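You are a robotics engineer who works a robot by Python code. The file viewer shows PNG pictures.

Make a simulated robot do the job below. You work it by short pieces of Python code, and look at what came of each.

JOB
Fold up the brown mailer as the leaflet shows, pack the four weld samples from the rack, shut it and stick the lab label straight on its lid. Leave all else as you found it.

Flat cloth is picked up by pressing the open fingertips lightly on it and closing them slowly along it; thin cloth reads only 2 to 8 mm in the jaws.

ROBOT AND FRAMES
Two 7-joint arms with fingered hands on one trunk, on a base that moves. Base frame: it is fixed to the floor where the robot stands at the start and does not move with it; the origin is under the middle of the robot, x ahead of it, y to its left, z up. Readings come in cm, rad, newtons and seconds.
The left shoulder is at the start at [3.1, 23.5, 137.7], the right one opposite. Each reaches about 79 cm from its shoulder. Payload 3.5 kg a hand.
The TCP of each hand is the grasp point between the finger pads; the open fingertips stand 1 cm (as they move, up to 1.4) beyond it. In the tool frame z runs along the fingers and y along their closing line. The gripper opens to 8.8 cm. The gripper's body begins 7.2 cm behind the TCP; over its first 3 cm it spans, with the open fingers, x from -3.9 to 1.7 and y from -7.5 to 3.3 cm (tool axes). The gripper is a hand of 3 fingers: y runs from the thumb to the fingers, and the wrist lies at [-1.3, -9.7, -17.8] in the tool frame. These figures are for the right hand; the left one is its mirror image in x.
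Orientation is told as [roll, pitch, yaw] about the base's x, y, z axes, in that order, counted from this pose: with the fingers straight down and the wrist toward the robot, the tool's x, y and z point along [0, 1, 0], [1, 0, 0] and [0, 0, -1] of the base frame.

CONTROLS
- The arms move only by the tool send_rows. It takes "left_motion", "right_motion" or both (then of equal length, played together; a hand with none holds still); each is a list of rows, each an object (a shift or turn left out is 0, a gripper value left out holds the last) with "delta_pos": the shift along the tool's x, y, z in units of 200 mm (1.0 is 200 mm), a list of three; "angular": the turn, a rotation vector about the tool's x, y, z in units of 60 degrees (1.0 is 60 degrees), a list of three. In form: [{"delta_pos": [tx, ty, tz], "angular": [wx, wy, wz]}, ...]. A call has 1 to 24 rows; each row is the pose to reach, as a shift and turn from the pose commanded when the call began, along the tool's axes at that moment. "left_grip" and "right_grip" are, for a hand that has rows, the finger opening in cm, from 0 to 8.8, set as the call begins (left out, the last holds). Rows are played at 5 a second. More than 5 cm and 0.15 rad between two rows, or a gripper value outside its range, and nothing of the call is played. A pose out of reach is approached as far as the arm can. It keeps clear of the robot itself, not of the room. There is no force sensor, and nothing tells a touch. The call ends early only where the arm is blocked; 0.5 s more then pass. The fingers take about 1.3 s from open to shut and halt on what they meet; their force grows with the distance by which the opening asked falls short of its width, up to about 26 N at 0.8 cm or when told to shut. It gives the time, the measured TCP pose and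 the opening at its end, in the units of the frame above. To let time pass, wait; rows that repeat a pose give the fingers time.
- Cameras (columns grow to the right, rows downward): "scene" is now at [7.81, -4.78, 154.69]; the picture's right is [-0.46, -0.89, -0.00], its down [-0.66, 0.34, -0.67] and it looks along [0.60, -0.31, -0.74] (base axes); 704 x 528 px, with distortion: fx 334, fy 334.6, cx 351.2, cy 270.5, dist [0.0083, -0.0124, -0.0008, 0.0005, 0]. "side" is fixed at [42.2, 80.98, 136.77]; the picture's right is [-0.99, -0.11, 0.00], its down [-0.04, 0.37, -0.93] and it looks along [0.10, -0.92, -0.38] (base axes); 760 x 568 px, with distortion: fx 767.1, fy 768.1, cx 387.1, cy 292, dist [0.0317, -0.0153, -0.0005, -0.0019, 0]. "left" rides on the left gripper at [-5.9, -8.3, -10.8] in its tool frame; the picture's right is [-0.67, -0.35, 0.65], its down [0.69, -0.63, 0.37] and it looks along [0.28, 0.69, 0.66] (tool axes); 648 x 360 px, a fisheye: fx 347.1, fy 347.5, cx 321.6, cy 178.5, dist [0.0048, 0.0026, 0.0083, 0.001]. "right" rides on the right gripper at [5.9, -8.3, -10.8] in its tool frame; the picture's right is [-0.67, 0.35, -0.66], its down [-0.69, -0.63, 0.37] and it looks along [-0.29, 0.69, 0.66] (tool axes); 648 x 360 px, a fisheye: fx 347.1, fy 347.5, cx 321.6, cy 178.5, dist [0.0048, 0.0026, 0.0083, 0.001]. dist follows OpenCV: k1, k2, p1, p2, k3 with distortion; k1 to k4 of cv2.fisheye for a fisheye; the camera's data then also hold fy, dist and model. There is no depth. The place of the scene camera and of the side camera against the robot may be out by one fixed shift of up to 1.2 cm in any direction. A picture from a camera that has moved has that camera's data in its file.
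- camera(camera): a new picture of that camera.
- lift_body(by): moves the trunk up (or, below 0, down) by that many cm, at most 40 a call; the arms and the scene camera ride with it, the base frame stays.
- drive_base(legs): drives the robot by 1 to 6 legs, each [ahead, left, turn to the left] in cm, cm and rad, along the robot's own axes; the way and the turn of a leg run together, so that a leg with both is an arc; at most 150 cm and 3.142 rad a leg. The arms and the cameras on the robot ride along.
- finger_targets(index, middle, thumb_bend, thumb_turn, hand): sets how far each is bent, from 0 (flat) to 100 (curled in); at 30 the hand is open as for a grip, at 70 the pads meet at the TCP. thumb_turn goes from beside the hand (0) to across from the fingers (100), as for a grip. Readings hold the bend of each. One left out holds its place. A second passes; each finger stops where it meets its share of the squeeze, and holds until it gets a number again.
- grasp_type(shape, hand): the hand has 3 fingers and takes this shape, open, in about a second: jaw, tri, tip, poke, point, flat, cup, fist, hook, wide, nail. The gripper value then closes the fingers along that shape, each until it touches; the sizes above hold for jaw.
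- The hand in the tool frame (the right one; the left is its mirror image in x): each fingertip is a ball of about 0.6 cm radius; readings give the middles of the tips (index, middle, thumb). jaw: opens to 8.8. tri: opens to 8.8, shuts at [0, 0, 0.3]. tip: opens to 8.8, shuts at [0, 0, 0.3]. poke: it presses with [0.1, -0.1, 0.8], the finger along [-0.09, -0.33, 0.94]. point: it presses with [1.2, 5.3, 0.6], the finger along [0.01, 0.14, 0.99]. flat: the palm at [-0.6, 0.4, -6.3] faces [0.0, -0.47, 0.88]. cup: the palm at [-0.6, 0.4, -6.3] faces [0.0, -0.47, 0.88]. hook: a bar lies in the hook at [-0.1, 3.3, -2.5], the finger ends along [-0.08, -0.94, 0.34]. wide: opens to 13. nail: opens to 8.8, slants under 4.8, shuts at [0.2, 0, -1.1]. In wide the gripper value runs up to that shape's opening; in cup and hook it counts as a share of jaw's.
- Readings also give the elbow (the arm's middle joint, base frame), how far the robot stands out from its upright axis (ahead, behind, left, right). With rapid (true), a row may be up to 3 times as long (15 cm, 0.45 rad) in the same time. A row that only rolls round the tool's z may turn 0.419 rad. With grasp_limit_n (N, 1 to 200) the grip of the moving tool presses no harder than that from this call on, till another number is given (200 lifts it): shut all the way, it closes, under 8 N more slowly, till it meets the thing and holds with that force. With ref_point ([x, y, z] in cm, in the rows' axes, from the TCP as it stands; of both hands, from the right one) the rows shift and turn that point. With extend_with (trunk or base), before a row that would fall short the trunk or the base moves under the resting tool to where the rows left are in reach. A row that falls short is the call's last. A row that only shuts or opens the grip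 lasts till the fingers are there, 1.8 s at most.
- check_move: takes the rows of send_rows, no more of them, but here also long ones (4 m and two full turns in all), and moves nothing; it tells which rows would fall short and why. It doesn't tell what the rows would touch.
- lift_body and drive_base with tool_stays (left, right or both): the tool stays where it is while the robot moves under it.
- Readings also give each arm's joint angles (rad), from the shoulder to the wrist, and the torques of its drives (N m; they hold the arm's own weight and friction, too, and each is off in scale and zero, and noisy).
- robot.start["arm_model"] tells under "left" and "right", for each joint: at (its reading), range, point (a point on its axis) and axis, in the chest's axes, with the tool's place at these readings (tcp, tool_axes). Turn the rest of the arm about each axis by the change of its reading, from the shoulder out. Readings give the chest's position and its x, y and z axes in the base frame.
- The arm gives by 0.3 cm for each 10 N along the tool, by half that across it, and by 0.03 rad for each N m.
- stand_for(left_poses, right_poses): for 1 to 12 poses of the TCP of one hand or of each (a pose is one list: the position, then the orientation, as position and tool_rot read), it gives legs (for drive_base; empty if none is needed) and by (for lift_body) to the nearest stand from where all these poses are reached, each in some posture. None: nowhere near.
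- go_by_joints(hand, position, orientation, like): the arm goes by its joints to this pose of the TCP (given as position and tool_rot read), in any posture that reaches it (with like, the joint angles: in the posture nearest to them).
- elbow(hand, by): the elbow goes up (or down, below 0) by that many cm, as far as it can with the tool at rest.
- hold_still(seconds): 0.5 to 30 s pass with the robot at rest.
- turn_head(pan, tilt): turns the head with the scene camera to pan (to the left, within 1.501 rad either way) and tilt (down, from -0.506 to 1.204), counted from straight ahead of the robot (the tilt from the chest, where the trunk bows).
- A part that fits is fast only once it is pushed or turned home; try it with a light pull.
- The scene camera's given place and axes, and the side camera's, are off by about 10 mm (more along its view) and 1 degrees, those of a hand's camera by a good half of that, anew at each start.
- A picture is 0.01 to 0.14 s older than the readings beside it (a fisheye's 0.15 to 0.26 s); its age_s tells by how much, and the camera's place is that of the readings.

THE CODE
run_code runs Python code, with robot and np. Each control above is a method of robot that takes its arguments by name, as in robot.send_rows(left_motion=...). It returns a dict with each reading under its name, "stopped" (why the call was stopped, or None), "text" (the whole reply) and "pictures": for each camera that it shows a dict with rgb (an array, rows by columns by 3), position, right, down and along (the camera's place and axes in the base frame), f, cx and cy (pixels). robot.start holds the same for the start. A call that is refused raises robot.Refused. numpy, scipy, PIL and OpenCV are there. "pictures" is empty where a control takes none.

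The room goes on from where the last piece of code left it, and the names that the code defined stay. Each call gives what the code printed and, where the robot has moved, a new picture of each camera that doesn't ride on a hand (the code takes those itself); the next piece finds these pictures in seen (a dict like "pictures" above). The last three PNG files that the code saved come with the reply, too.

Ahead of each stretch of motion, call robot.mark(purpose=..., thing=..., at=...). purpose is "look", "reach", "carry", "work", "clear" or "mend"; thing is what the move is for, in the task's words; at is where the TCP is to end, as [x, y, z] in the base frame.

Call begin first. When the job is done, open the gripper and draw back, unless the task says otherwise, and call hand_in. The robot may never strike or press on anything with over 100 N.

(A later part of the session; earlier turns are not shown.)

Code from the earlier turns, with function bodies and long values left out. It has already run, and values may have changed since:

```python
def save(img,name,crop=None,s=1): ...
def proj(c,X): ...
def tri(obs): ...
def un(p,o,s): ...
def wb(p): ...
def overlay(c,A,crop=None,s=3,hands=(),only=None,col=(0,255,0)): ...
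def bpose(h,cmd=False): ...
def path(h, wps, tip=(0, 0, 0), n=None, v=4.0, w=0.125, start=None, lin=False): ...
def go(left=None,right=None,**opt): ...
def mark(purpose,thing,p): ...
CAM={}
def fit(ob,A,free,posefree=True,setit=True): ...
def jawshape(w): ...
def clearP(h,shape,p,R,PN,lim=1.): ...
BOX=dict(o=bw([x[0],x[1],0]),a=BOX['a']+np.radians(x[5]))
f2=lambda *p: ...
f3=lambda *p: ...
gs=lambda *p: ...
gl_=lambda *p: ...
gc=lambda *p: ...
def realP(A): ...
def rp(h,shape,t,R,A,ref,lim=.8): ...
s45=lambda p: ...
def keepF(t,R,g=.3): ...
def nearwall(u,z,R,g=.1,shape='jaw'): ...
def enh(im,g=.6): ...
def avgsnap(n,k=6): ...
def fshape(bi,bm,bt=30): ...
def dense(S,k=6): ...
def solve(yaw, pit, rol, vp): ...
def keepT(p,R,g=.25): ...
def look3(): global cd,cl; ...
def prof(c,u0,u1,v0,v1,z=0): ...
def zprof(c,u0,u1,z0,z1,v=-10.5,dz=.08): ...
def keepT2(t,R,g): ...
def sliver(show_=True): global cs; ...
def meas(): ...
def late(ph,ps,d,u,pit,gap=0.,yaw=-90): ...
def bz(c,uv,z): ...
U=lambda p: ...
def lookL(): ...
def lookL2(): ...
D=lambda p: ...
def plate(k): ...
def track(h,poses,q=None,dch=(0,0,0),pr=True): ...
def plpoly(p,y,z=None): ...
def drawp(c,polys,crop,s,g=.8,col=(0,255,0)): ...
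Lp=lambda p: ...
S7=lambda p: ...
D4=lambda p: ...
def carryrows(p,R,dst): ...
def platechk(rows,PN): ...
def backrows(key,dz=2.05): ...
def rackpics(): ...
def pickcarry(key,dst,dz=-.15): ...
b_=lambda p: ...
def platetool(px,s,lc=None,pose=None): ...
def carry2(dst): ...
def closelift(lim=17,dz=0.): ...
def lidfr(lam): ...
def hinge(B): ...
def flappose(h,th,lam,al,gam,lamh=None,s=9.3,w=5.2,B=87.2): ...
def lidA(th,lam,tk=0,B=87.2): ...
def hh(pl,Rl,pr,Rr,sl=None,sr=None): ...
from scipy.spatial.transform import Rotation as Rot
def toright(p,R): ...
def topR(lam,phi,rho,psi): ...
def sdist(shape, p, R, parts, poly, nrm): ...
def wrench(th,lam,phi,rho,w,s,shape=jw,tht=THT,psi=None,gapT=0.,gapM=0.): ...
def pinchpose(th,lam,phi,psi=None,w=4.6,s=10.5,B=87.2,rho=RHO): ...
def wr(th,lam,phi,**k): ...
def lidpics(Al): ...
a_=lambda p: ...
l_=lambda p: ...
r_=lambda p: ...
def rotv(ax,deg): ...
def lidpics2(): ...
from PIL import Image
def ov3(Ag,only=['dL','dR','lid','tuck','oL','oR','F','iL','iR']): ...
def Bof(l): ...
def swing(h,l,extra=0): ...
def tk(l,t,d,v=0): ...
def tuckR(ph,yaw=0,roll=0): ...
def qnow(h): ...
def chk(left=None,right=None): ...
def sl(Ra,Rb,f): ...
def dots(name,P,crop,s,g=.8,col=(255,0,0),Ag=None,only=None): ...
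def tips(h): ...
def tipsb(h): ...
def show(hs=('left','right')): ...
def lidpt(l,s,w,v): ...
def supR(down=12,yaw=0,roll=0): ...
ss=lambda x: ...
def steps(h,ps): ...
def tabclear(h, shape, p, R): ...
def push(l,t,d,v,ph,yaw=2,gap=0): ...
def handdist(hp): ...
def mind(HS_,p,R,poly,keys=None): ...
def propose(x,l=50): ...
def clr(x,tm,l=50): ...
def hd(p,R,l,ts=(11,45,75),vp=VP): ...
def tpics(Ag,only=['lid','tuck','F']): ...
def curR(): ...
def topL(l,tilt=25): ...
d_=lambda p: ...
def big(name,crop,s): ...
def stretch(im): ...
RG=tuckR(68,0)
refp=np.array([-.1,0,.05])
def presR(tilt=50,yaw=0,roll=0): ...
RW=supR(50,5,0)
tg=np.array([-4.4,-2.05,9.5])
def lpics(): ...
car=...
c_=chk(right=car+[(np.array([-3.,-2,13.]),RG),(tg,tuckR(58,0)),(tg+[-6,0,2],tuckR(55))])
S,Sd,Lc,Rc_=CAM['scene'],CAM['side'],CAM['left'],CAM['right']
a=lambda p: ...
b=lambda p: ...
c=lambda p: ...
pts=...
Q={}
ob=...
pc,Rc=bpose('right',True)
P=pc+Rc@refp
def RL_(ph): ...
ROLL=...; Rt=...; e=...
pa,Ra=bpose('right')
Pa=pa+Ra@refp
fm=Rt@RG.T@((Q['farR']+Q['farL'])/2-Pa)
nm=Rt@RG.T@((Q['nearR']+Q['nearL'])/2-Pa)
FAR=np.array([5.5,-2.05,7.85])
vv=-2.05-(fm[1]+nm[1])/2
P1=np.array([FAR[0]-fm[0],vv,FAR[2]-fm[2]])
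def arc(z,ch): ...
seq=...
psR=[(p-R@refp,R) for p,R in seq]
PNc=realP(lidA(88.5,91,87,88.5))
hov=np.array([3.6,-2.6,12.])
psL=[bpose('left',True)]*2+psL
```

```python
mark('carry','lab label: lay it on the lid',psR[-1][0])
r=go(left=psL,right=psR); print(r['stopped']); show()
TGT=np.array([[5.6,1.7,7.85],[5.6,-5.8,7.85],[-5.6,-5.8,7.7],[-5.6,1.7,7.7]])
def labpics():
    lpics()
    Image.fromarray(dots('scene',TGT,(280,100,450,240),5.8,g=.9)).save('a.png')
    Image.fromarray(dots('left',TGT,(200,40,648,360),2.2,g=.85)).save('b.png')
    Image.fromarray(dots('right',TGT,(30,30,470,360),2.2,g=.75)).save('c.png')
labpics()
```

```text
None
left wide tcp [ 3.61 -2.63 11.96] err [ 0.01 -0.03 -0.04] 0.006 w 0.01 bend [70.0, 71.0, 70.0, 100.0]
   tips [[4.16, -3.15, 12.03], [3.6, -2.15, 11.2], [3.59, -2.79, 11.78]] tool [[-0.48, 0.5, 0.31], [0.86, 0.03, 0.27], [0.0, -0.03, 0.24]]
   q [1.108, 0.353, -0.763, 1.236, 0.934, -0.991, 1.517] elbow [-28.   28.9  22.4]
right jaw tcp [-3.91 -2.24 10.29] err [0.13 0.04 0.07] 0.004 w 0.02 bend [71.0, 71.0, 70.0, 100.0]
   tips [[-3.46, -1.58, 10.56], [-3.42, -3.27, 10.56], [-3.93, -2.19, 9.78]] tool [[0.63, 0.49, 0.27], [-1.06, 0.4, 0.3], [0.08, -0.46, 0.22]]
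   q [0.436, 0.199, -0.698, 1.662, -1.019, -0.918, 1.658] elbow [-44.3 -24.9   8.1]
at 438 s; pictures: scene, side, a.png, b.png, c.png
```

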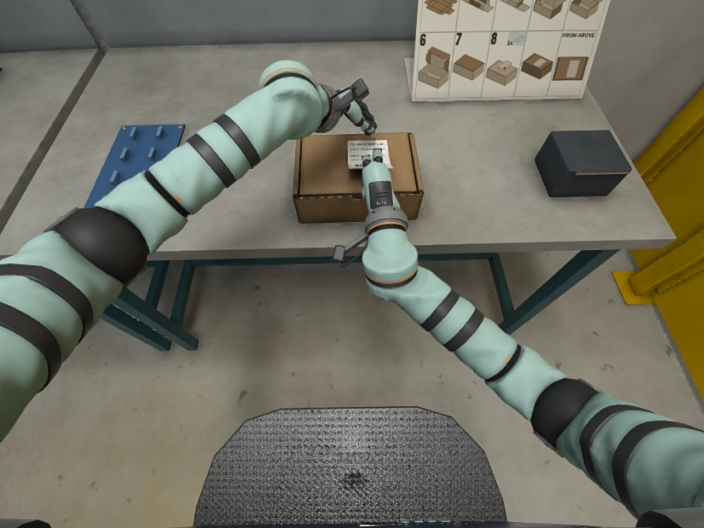

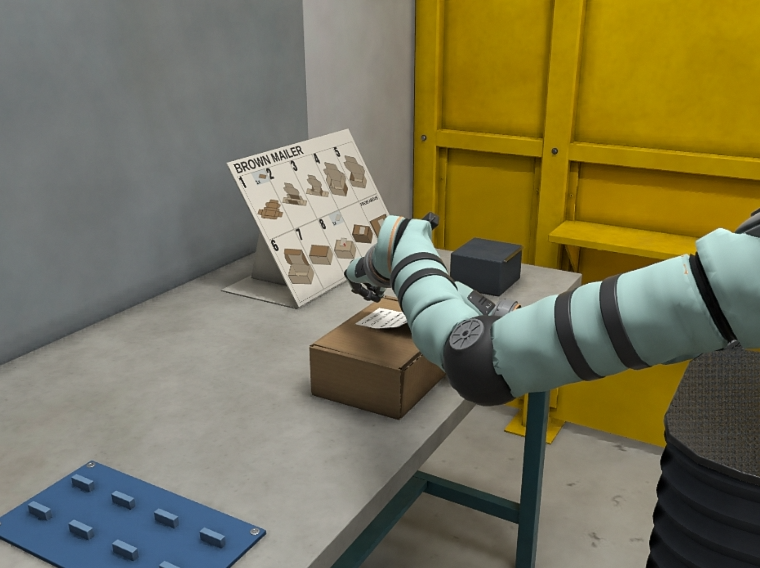

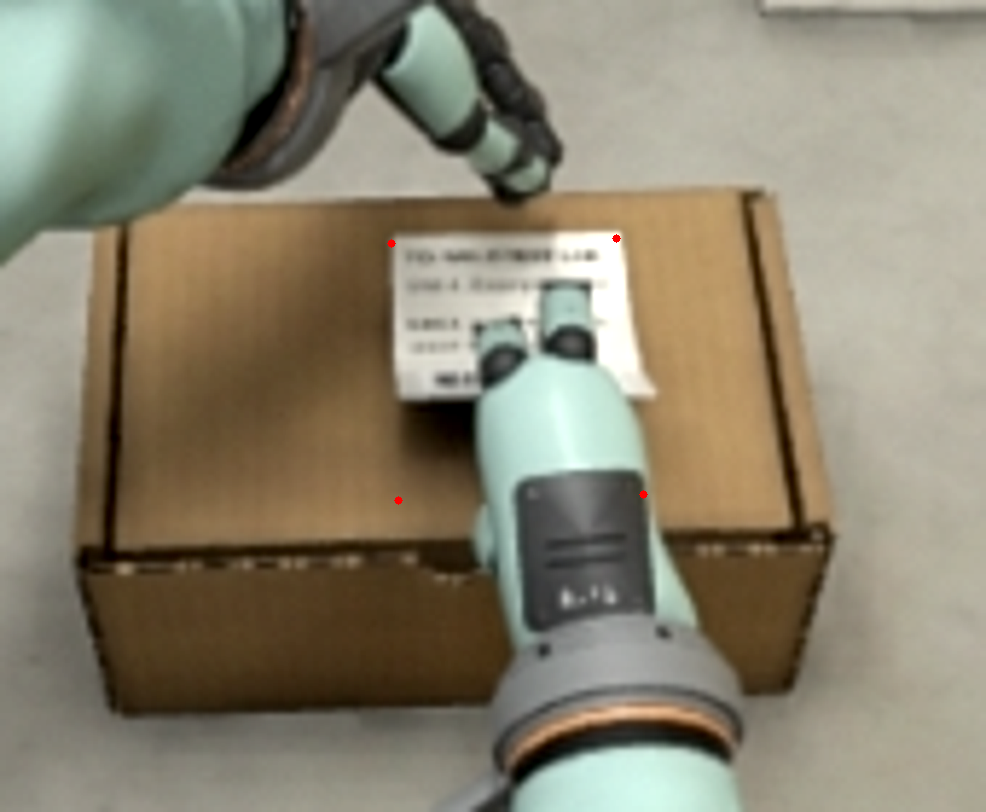

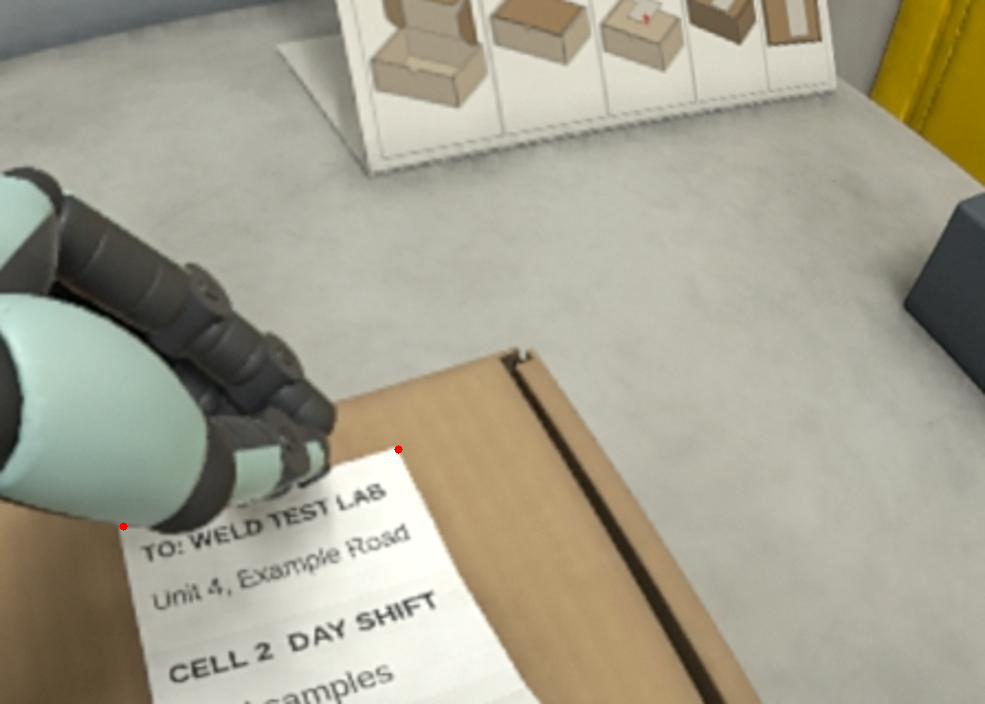

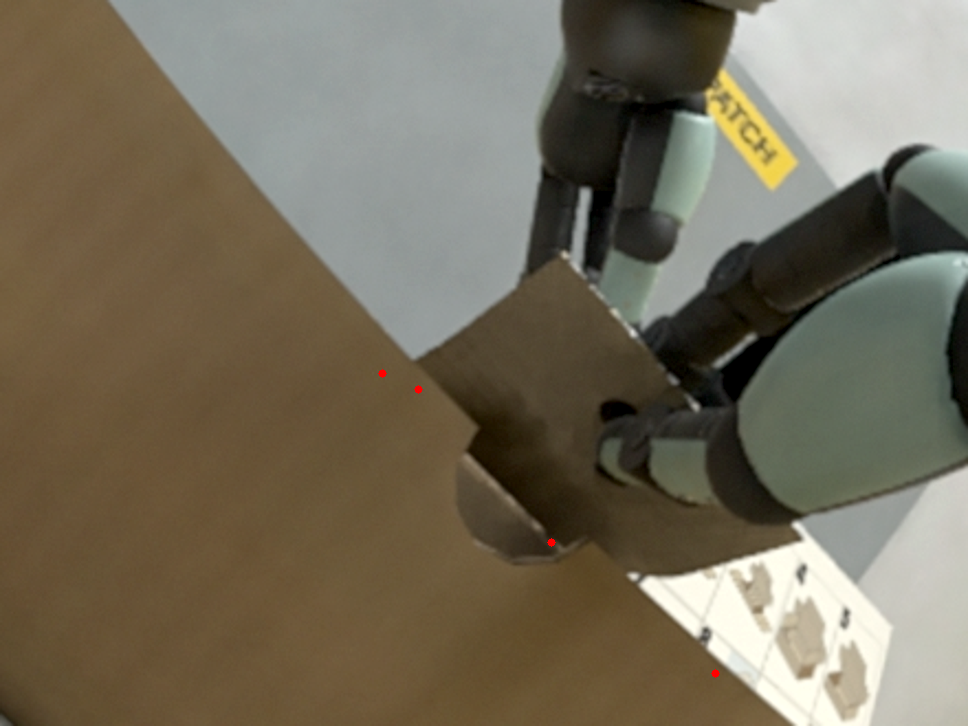

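```python
mt=np.array([.86,.03,.27])
def lp(u,v,z): return (np.array([u,v,z])-RW@mt,RW)
ps=[lp(3.7,-2.05,z) for z in (10.,9.1,8.5,8.15,7.95)]
mark('work','lab label: press it onto the lid',ps[-1][0])
r=go(left=ps); print(r['stopped']); show(('left',))
pc,Rc=bpose('right',True)
ps=[(pc+d,Rc) for d in np.array([[0,0,.1],[-.3,0,.3],[-1.3,0,.45],[-3.,-.2,.6],[-5.2,-1.,.9],[-7.5,-2.5,1.3],[-9.5,-5,1.8]])]
for p,R in ps[:5]: print(clearP('right',jawshape(1.8),p,R,PNc,1.),end=' ')
mark('clear','lab label: let go of it',ps[-1][0])
r=go(right=ps,right_grip=1.8); print(r['stopped']); show(); labpics()
```

```text
None
left wide tcp [ 3.69 -2.6   9.28] err [-0.02 -0.06  0.57] 0.007 w 0.01 bend [70.0, 72.0, 70.0, 100.0]
   tips [[4.24, -3.12, 9.35], [3.68, -2.08, 8.6], [3.68, -2.75, 9.1]] tool [[-0.48, 0.5, 0.31], [0.83, 0.03, 0.19], [0.0, -0.03, 0.24]]
   q [1.079, 0.326, -0.777, 1.173, 0.895, -0.904, 1.464] elbow [-28.7  28.3  21.1]
['thumb-F 0.7', 'thumb-lid 0.5', 'thumb-tuck 0.5'] ['thumb-F 0.8', 'thumb-lid 0.7', 'thumb-tuck 0.7'] ['thumb-F 0.7', 'thumb-lid 0.9', 'thumb-tuck 0.9'] ['thumb-F 0.9'] [] None
left wide tcp [ 3.67 -2.52  8.92] err [-0.04  0.02  0.21] 0.005 w 0.01 bend [70.0, 74.0, 70.0, 100.0]
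   tips [[4.29, -3.03, 9.03], [3.21, -1.82, 8.32], [3.66, -2.67, 8.74]] tool [[-0.5, 0.57, 0.28], [0.95, -0.4, -0.02], [0.0, -0.03, 0.24]]
   q [1.077, 0.326, -0.777, 1.168, 0.897, -0.902, 1.461] elbow [-28.7  28.3  21.1]
right jaw tcp [-13.53  -7.1   12.2 ] err [0.01 0.18 0.18] 0.004 w 1.65 bend [62.0, 62.0, 62.0, 100.0]
   tips [[-12.52, -6.55, 13.24], [-12.57, -7.9, 13.48], [-14.07, -7.21, 10.62]] tool [[0.46, 1.43, 0.4], [-0.9, 1.53, 0.25], [0.0, -1.65, 0.27]]
   q [0.166, 0.36, -0.726, 2.079, -0.969, -0.965, 1.534] elbow [-52.4 -30.3   7.2]
at 441 s; pictures: scene, side, a.png, b.png, c.png
```

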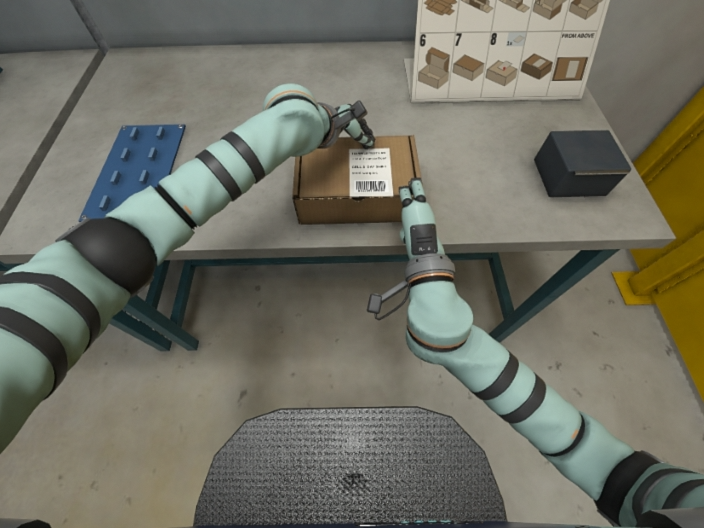

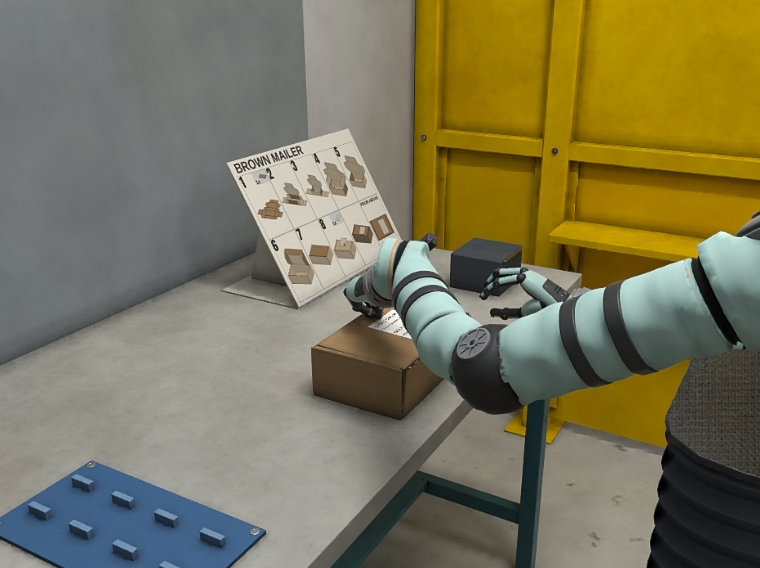

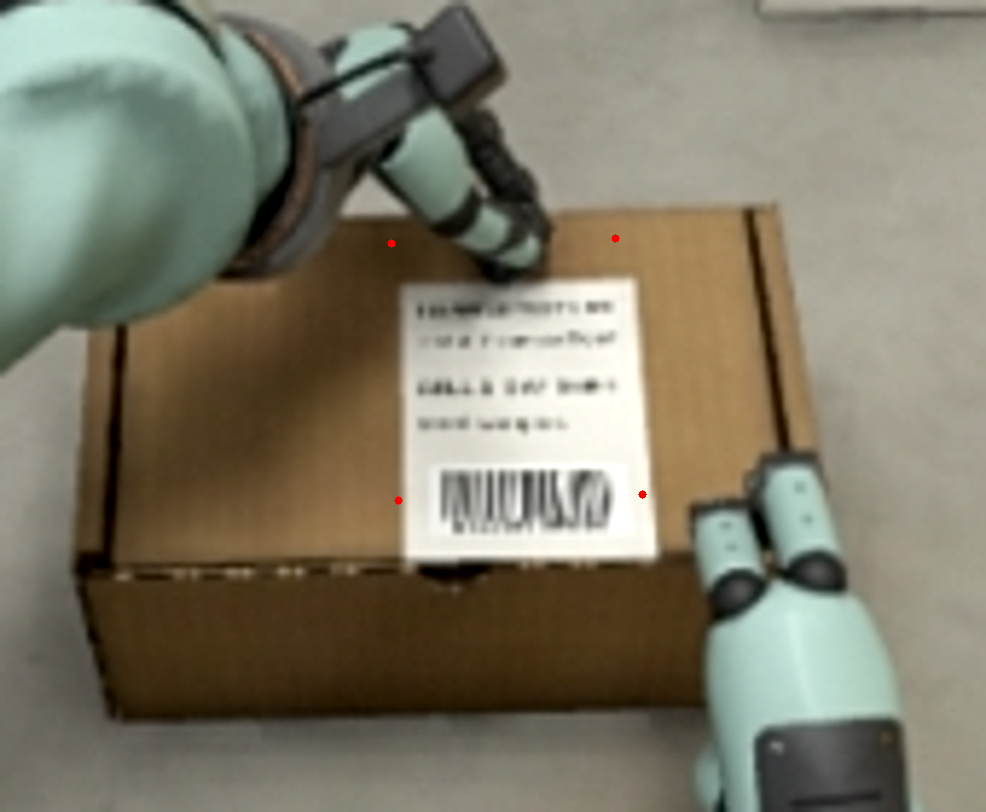

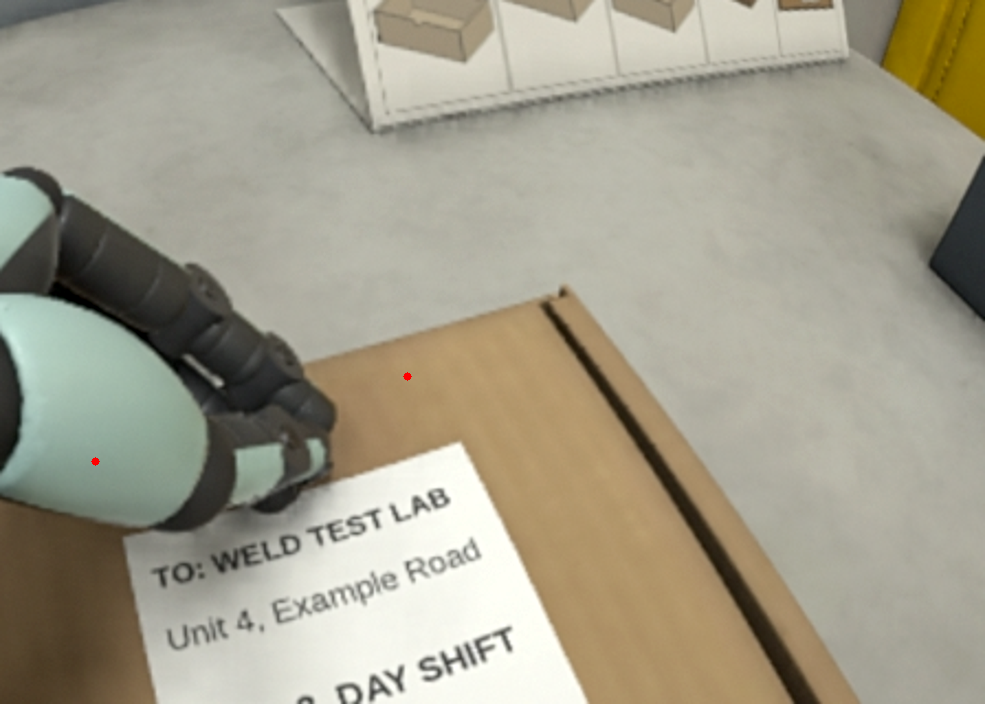

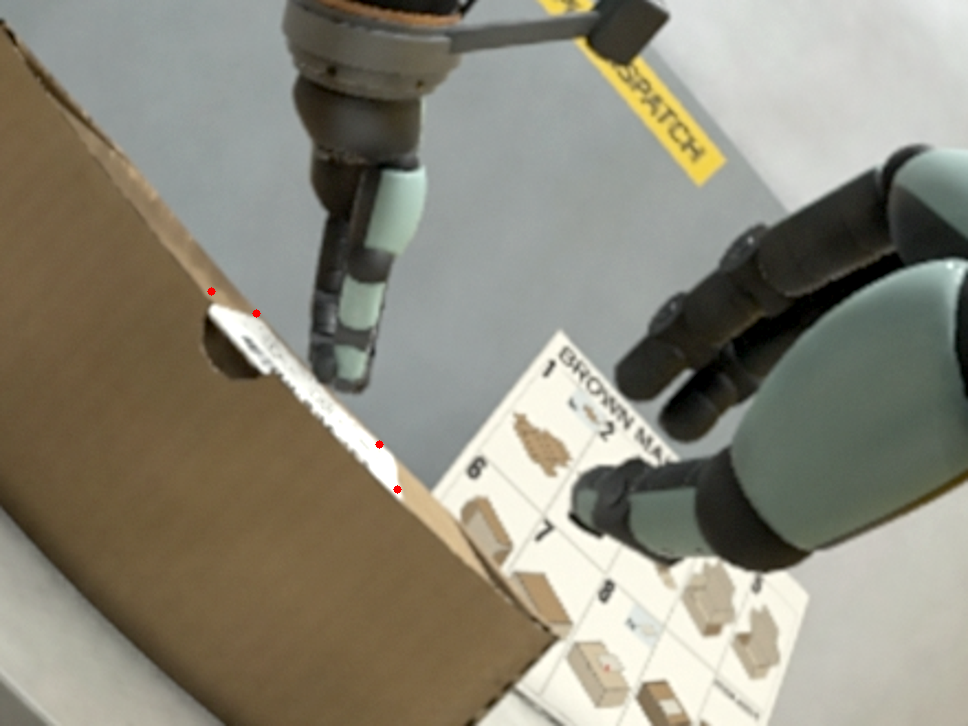

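```python
avgsnap('scene',6); avgsnap('side',4); avgsnap('left',4); avgsnap('right',4)
save(enh(CAM['scene']['rgb'],1.0),'a.png',(285,120,435,230),6.6)
save(enh(CAM['left']['rgb'],.9),'b.png',(230,150,600,360),2.7)
save(enh(CAM['right']['rgb'],.75),'c.png',(60,110,320,340),4)
```

```text
at 441 s; pictures: a.png, b.png, c.png
```

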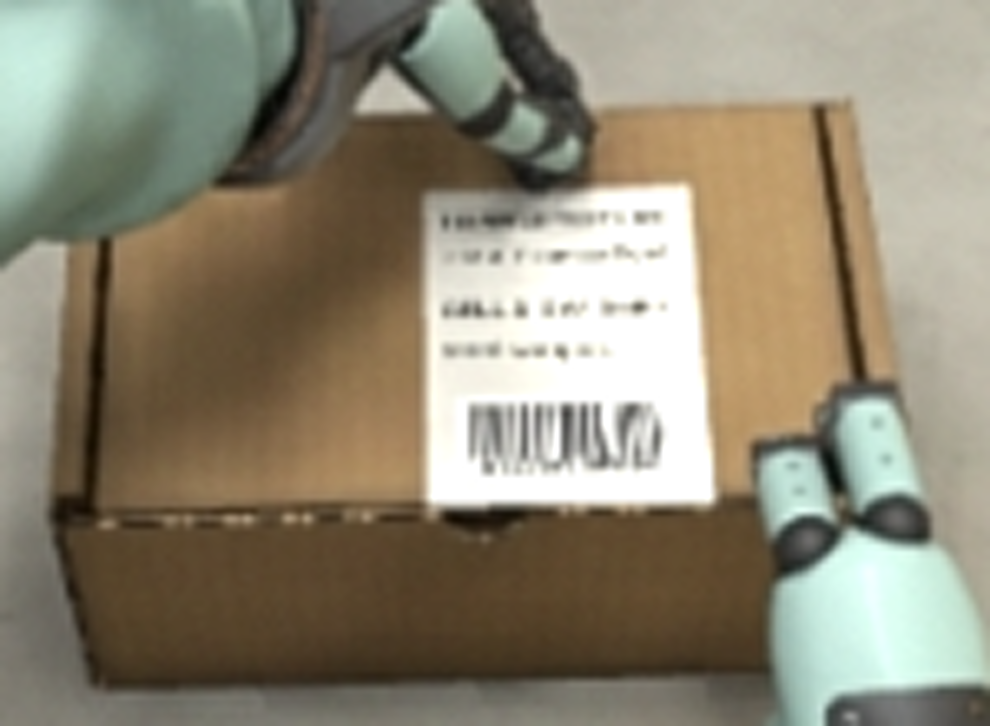

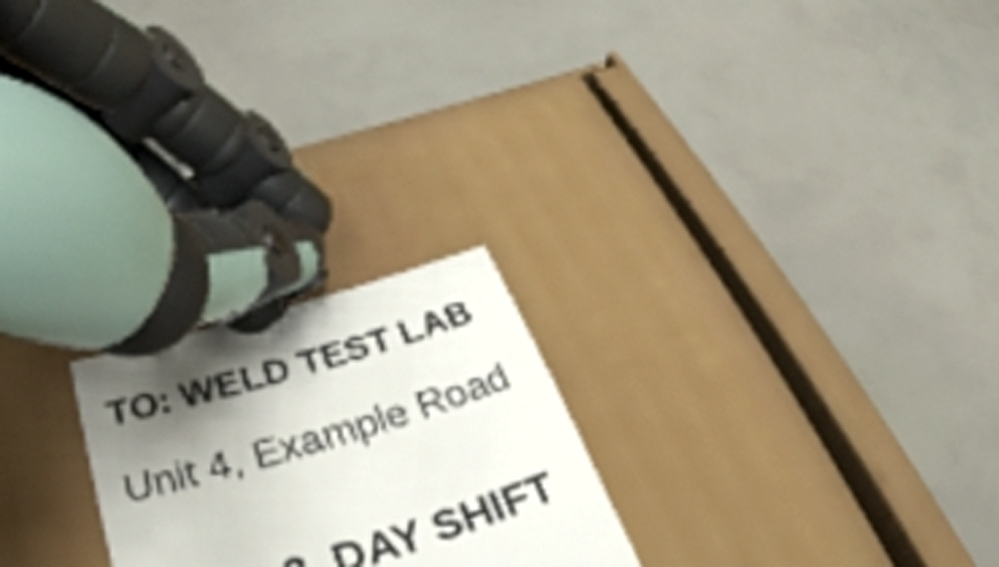

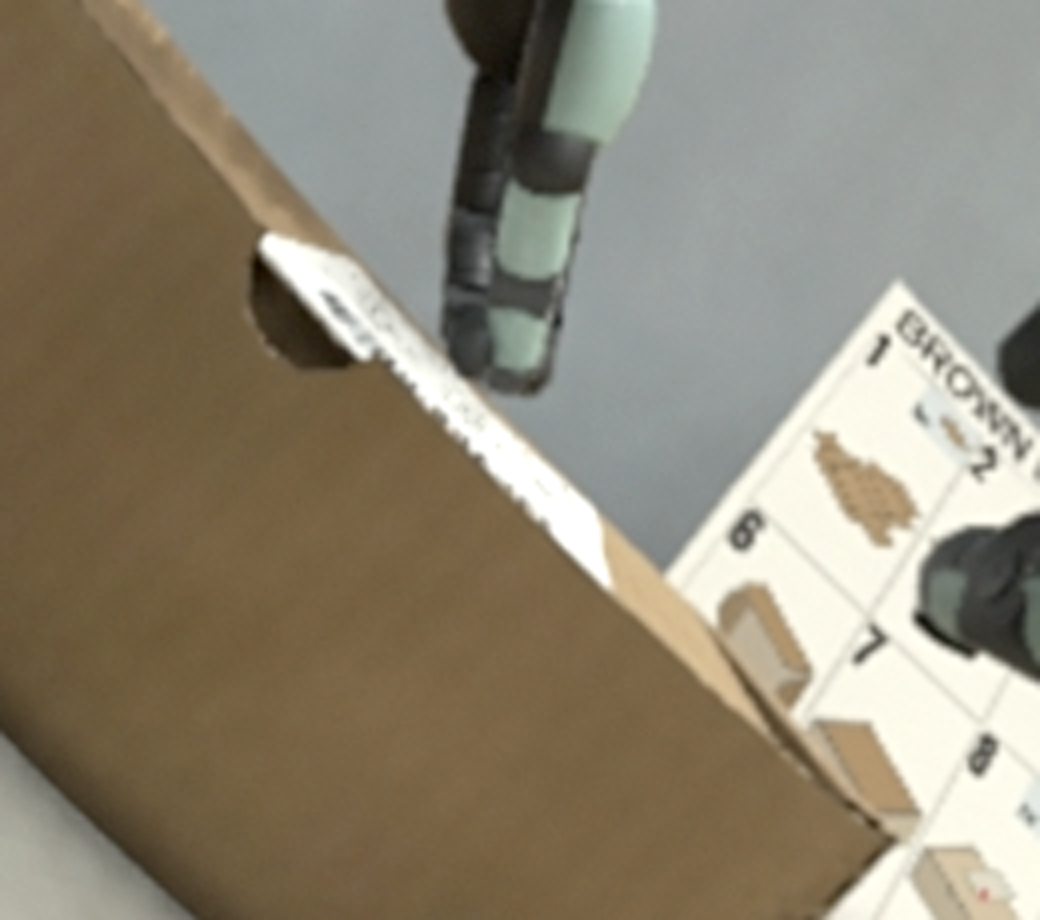

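```python
S,Sd,Lc,Rc_=CAM['scene'],CAM['side'],CAM['left'],CAM['right']
a=lambda p:un(p,(285,120),6.6); b=lambda p:un(p,(230,150),2.7); c=lambda p:un(p,(60,110),4)
ob=[(S,'oR',2,a((851,100))),(S,'F',2,a((64,523))),(S,'F',1,a((97,686))),(S,'oL',3,a((53,503))),(S,'lid',2,a((97,507))),(S,'lid',0,a((812,104))),(Lc,'oR',2,b((618,52))),(Lc,'lid',0,b((582,72))),(Rc_,'F',3,c((893,838))),(Sd,'oL',1,np.array([314.,394.3])),(Sd,'oL',0,np.array([400.5,418.5]))]
BOX_prev=dict(BOX)
Af=fit(ob,lidA(88.5,91.5,87,90),['B','F']); print(Af['lid']-(90-Af['B']))
for nm_,c_,uv,z in (('farL',S,a((424,192)),7.8),('farR',S,a((691,185)),7.8),('nearR',S,a((717,503)),7.5),('nearL',S,a((427,508)),7.5),('lidFL',S,a((97,507)),7.5),('lidBR',S,a((812,104)),7.85),('lidF',S,a((330,504)),7.5),('lidB',S,a((700,105)),7.85),('lidB',S,a((380,114)),7.85),
   ('farL',Lc,b((71,362)),7.8),('farR',Lc,b((485,244)),7.8),('Redge',Lc,b((640,565)),7.7),('Ledge',Lc,b((110,565)),7.75),('lidB',Lc,b((300,147)),7.85),('lidBR',Lc,b((582,72)),7.85),('lidR',Lc,b((895,565)),7.7)):
    print(nm_,c_['name'],np.round(bz(c_,uv,z),2))
show()
Image.fromarray(enh(overlay(S,Af,(285,120,435,230),6.6,only=['lid','F','oL','oR']),1.)).save('a.png')
Image.fromarray(enh(overlay(Sd,Af,(300,280,480,430),5.5,only=['lid','F','oL','oR']),.8)).save('b.png')
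```

```text
shift [-0.47  0.06  0.  ] turn -0.56 {'B': 90.5, 'F': 86.4} res [0.7 0.2 1.4 0.5 0.2 1.  0.4 0.7 3.6 0.9 0.8]
92.0
farL scene [[4.14 1.37 7.8 ]]
farR scene [[ 4.25 -6.37  7.8 ]]
nearR scene [[-7.45 -6.25  7.5 ]]
nearL scene [[-7.46  1.45  7.5 ]]
lidFL scene [[-7.24 10.21  7.5 ]]
lidBR scene [[  7.54 -10.19   7.85]]
lidF scene [[-7.27  4.02  7.5 ]]
lidB scene [[ 7.57 -6.87  7.85]]
lidB scene [[7.41 2.63 7.85]]
farL left [[3.96 1.38 7.8 ]]
farR left [[ 4.01 -6.23  7.8 ]]
Redge left [[-2.38 -6.08  7.7 ]]
Ledge left [[0.27 1.44 7.75]]
lidB left [[ 7.35 -3.77  7.85]]
lidBR left [[  7.32 -10.18   7.85]]
lidR left [[ -4.43 -10.05   7.7 ]]
left wide tcp [ 4.17 -2.53  8.92] err [-0.04  0.02  0.21] 0.005 w 0.01 bend [70.0, 74.0, 70.0, 100.0]
   tips [[4.79, -3.04, 9.03], [3.7, -1.83, 8.32], [4.15, -2.69, 8.74]] tool [[-0.5, 0.57, 0.28], [0.95, -0.4, -0.02], [0.0, -0.03, 0.24]]
   q [1.077, 0.326, -0.777, 1.168, 0.897, -0.902, 1.461] elbow [-28.5  27.9  21.1]
right jaw tcp [-12.99  -7.28  12.2 ] err [0.   0.18 0.18] 0.004 w 1.65 bend [62.0, 62.0, 62.0, 100.0]
   tips [[-11.98, -6.72, 13.24], [-12.02, -8.07, 13.48], [-13.53, -7.39, 10.62]] tool [[0.46, 1.43, 0.4], [-0.9, 1.53, 0.25], [0.0, -1.65, 0.27]]
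   q [0.166, 0.36, -0.726, 2.079, -0.969, -0.965, 1.534] elbow [-51.6 -30.9   7.2]
at 441 s; pictures: a.png, b.png
```

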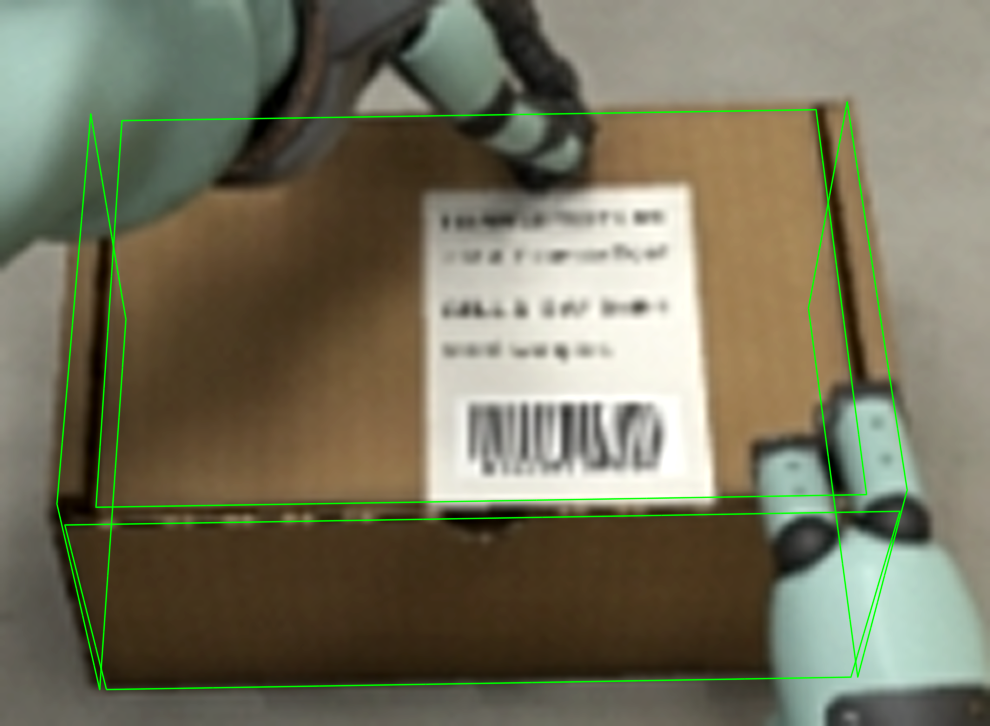

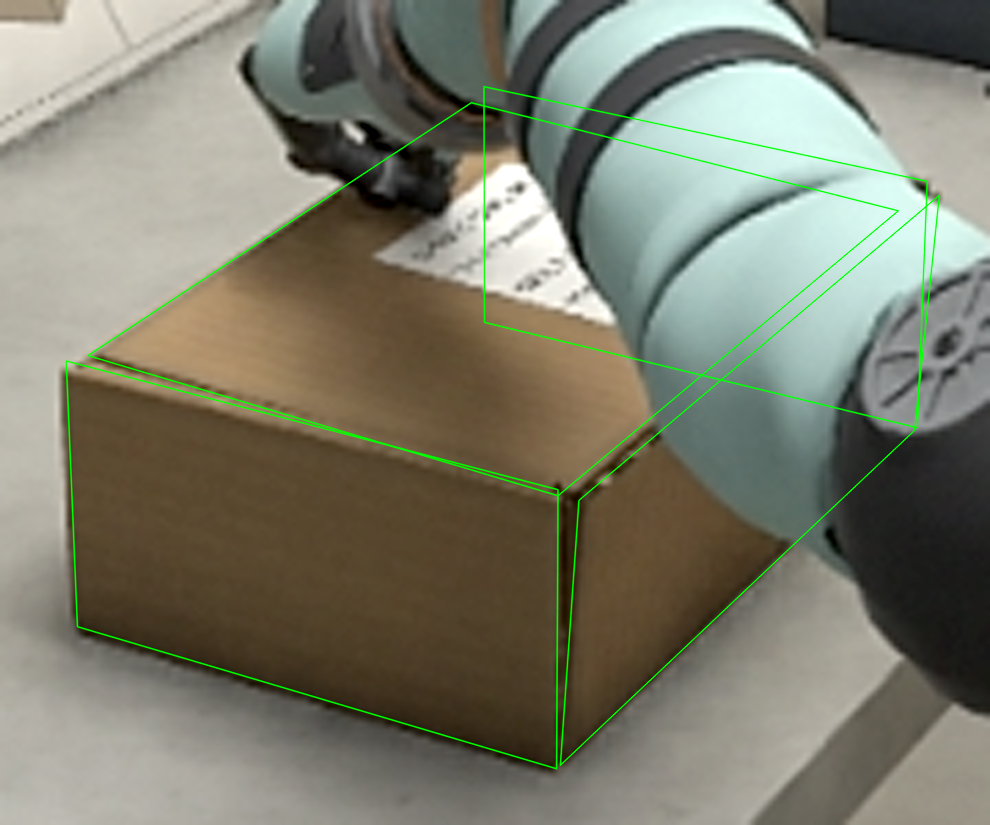

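```python
PNc=realP(lidA(88.5,91.8,87,90.5))
RD=tuckR(48,0); fT=np.array([-.2,4.3,.28])      # mean reading of the two fingertips, hand open 7.5
def rp(u,v,z): return (np.array([u,v,z])-RD@fT,RD)
ps=path('right',[(np.array([-8.8,-3.6,12.5]),RD,2.),(np.array([-5.8,-2.4,9.6]),RD,1.5),(np.array([-5.6,-2.4,8.15]),RD,.5)],tip=fT)
for p,R in ps: print((p+R@fT).round(1),clearP('right',jawshape(7.5),p,R,PNc,1.),clearP('right',jawshape(1.7),p,R,PNc,.3),tabclear('right',jawshape(7.5),p,R))
print(clearP('right',jawshape(7.5),*rp(-3.6,-2.2,8.1),PNc,1.5))
```

```text
[-10.1  -5.7  14.5] [] [] (7.1, 'thumb')
[-9.4 -4.3 13.4] [] [] (6.4, 'thumb')
[-8.6 -3.5 12.3] [] [] (5.7, 'thumb')
[-7.5 -2.9 11.3] [] [] (4.5, 'thumb')
[-6.3 -2.5 10.3] [] ['index-F -0.2', 'middle-F -0.2'] (3.5, 'thumb')
[-5.8 -2.4  9.5] [] ['index-F -0.6', 'index-lid -0.0', 'index-tuck -0.0', 'middle-F -0.5', 'middle-lid -0.0', 'middle-tuck -0.0'] (2.8, 'thumb')
[-5.7 -2.4  8.9] ['index-lid 0.9', 'middle-lid 0.9'] ['index-F -0.7', 'index-lid 0.0', 'index-tuck -0.1', 'middle-F -0.4', 'middle-lid -0.2', 'middle-tuck -0.2'] (2.2, 'thumb')
[-5.6 -2.4  8.5] ['index-lid 0.5', 'middle-lid 0.4'] ['index-F -0.7', 'index-lid 0.1', 'index-tuck -0.2', 'middle-F -0.4', 'middle-lid -0.4', 'middle-tuck -0.4'] (1.7, 'thumb')
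[-5.6 -2.4  8.2] ['index-F 0.9', 'index-lid 0.1', 'index-tuck 0.8', 'middle-lid 0.1', 'middle-tuck 1.0'] ['index-F -0.7', 'index-lid 0.2', 'index-tuck -0.2', 'middle-F -0.4', 'middle-lid -0.4', 'middle-tuck -0.4'] (1.4, 'thumb')
['index-lid 0.0', 'middle-lid 0.0', 'thumb-F 1.2']
at 441 s; pictures: none, as the robot has not moved
```

```python
pc,Rc=bpose('right',True)
ps=path('right',[(np.array([-9.4,-4.,13.3]),RD,.9),(np.array([-5.9,-2.4,9.8]),RD,1.4),(np.array([-5.6,-2.4,8.2]),RD,.5)],tip=fT)
pl,Rl=bpose('left',True); psL=path('left',[(pl+[0,.1,1.2],Rl,.6),(pl+[.5,2.5,4.],Rl,1.2)]); psL=psL+[psL[-1]]*(len(ps)-len(psL)); print(len(ps))
mark('mend','lab label: pads on it, to slide it back into place',ps[-1][0])
r=go(left=psL,right=ps,right_grip=7.5); print(r['stopped']); show()
TGT=np.array([[5.7,1.7,7.85],[5.7,-5.8,7.85],[-5.6,-5.8,7.55],[-5.6,1.7,7.55]]); labpics()
```

```text
12
None
left wide tcp [ 4.77 -0.03 12.76] err [0.06 0.02 0.05] 0.004 w 0.01 bend [70.0, 73.0, 70.0, 100.0]
   tips [[5.39, -0.54, 12.87], [4.49, 0.6, 12.08], [4.75, -0.02, 12.66]] tool [[-0.5, 0.57, 0.28], [0.94, -0.22, 0.1], [0.07, -0.02, 0.07]]
   q [1.098, 0.408, -0.737, 1.264, 0.995, -1.0, 1.47] elbow [-28.1  30.3  22.6]
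right jaw tcp [-8.49 -2.18  5.27] err [0.19 0.02 0.08] 0.004 w 7.62 bend [37.0, 36.0, 34.0, 98.0]
   tips [[-5.44, -1.63, 8.29], [-5.43, -3.09, 8.28], [-11.24, -2.17, 1.74]] tool [[0.56, 4.28, 0.25], [-0.9, 4.29, 0.27], [0.02, -4.46, 0.31]]
   q [0.312, 0.168, -0.737, 1.775, -0.752, -1.072, 1.515] elbow [-47.5 -24.7   6.8]
at 444 s; pictures: scene, side, a.png, b.png, c.png
```

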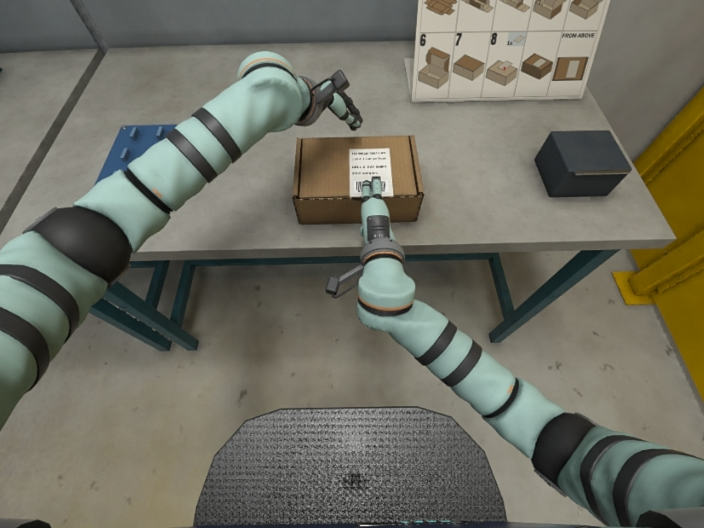

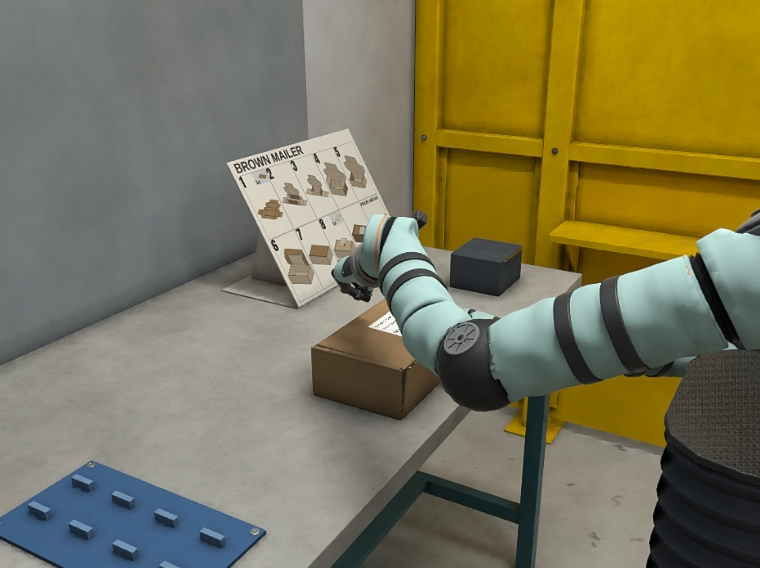

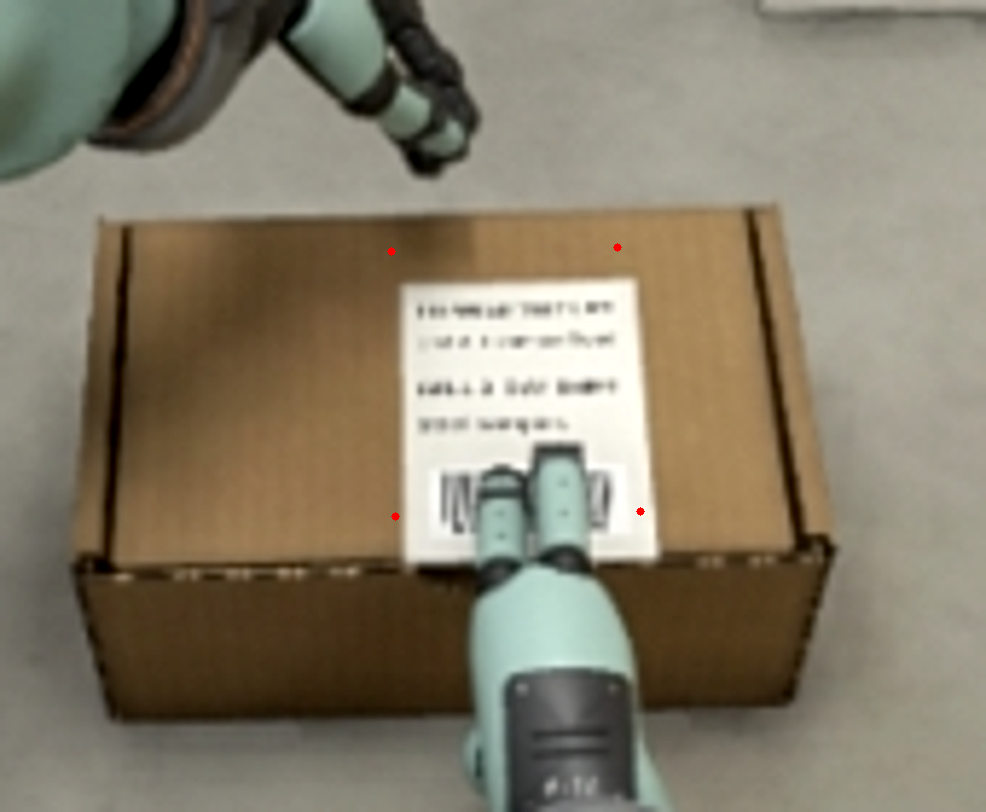

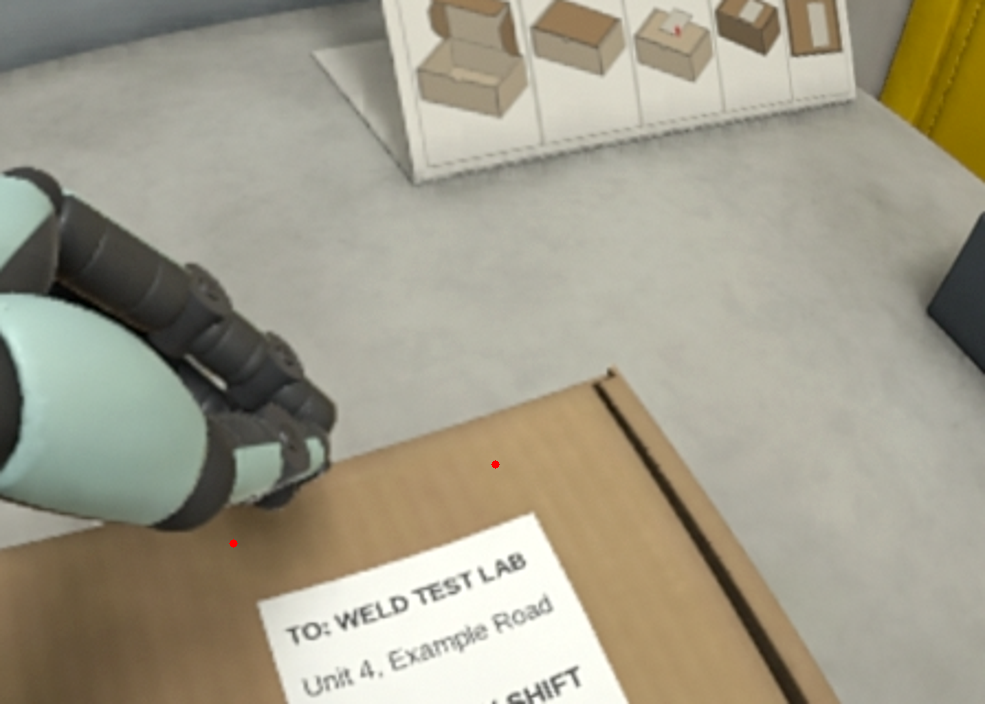

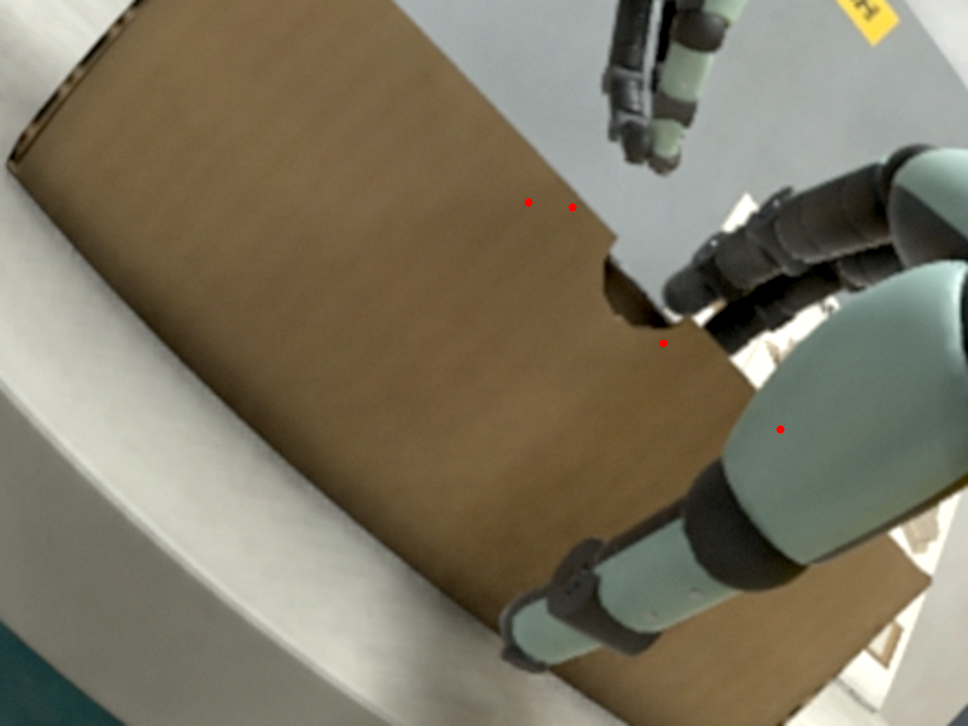

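```python
prevS=CAM['scene']['rgb'].copy(); prevL=CAM['left']['rgb'].copy()
pc,Rc=bpose('right',True)
ps=[(pc+d,Rc) for d in np.array([[0,0,-.25],[0.05,0,-.38],[.4,.07,-.38],[.8,.14,-.36],[.8,.14,-.36]])]
r=go(right=ps); print(r['stopped']); show(('right',)); labpics()
save(np.hstack([enh(prevS,.9)[125:230,320:430],enh(CAM['scene']['rgb'],.9)[125:230,320:430]]),'c.png',None,4.5)
```

```text
None
right jaw tcp [-7.89 -1.94  4.85] err [-0.    0.12  0.02] 0.004 w 7.76 bend [35.0, 35.0, 34.0, 98.0]
   tips [[-4.72, -1.4, 7.99], [-4.76, -2.82, 7.9], [-10.63, -1.92, 1.32]] tool [[0.54, 4.45, 0.27], [-0.88, 4.36, 0.3], [0.02, -4.46, 0.31]]
   q [0.33, 0.161, -0.73, 1.74, -0.761, -1.056, 1.529] elbow [-47.  -24.6   6.7]
at 446 s; pictures: scene, side, a.png, b.png, c.png
```

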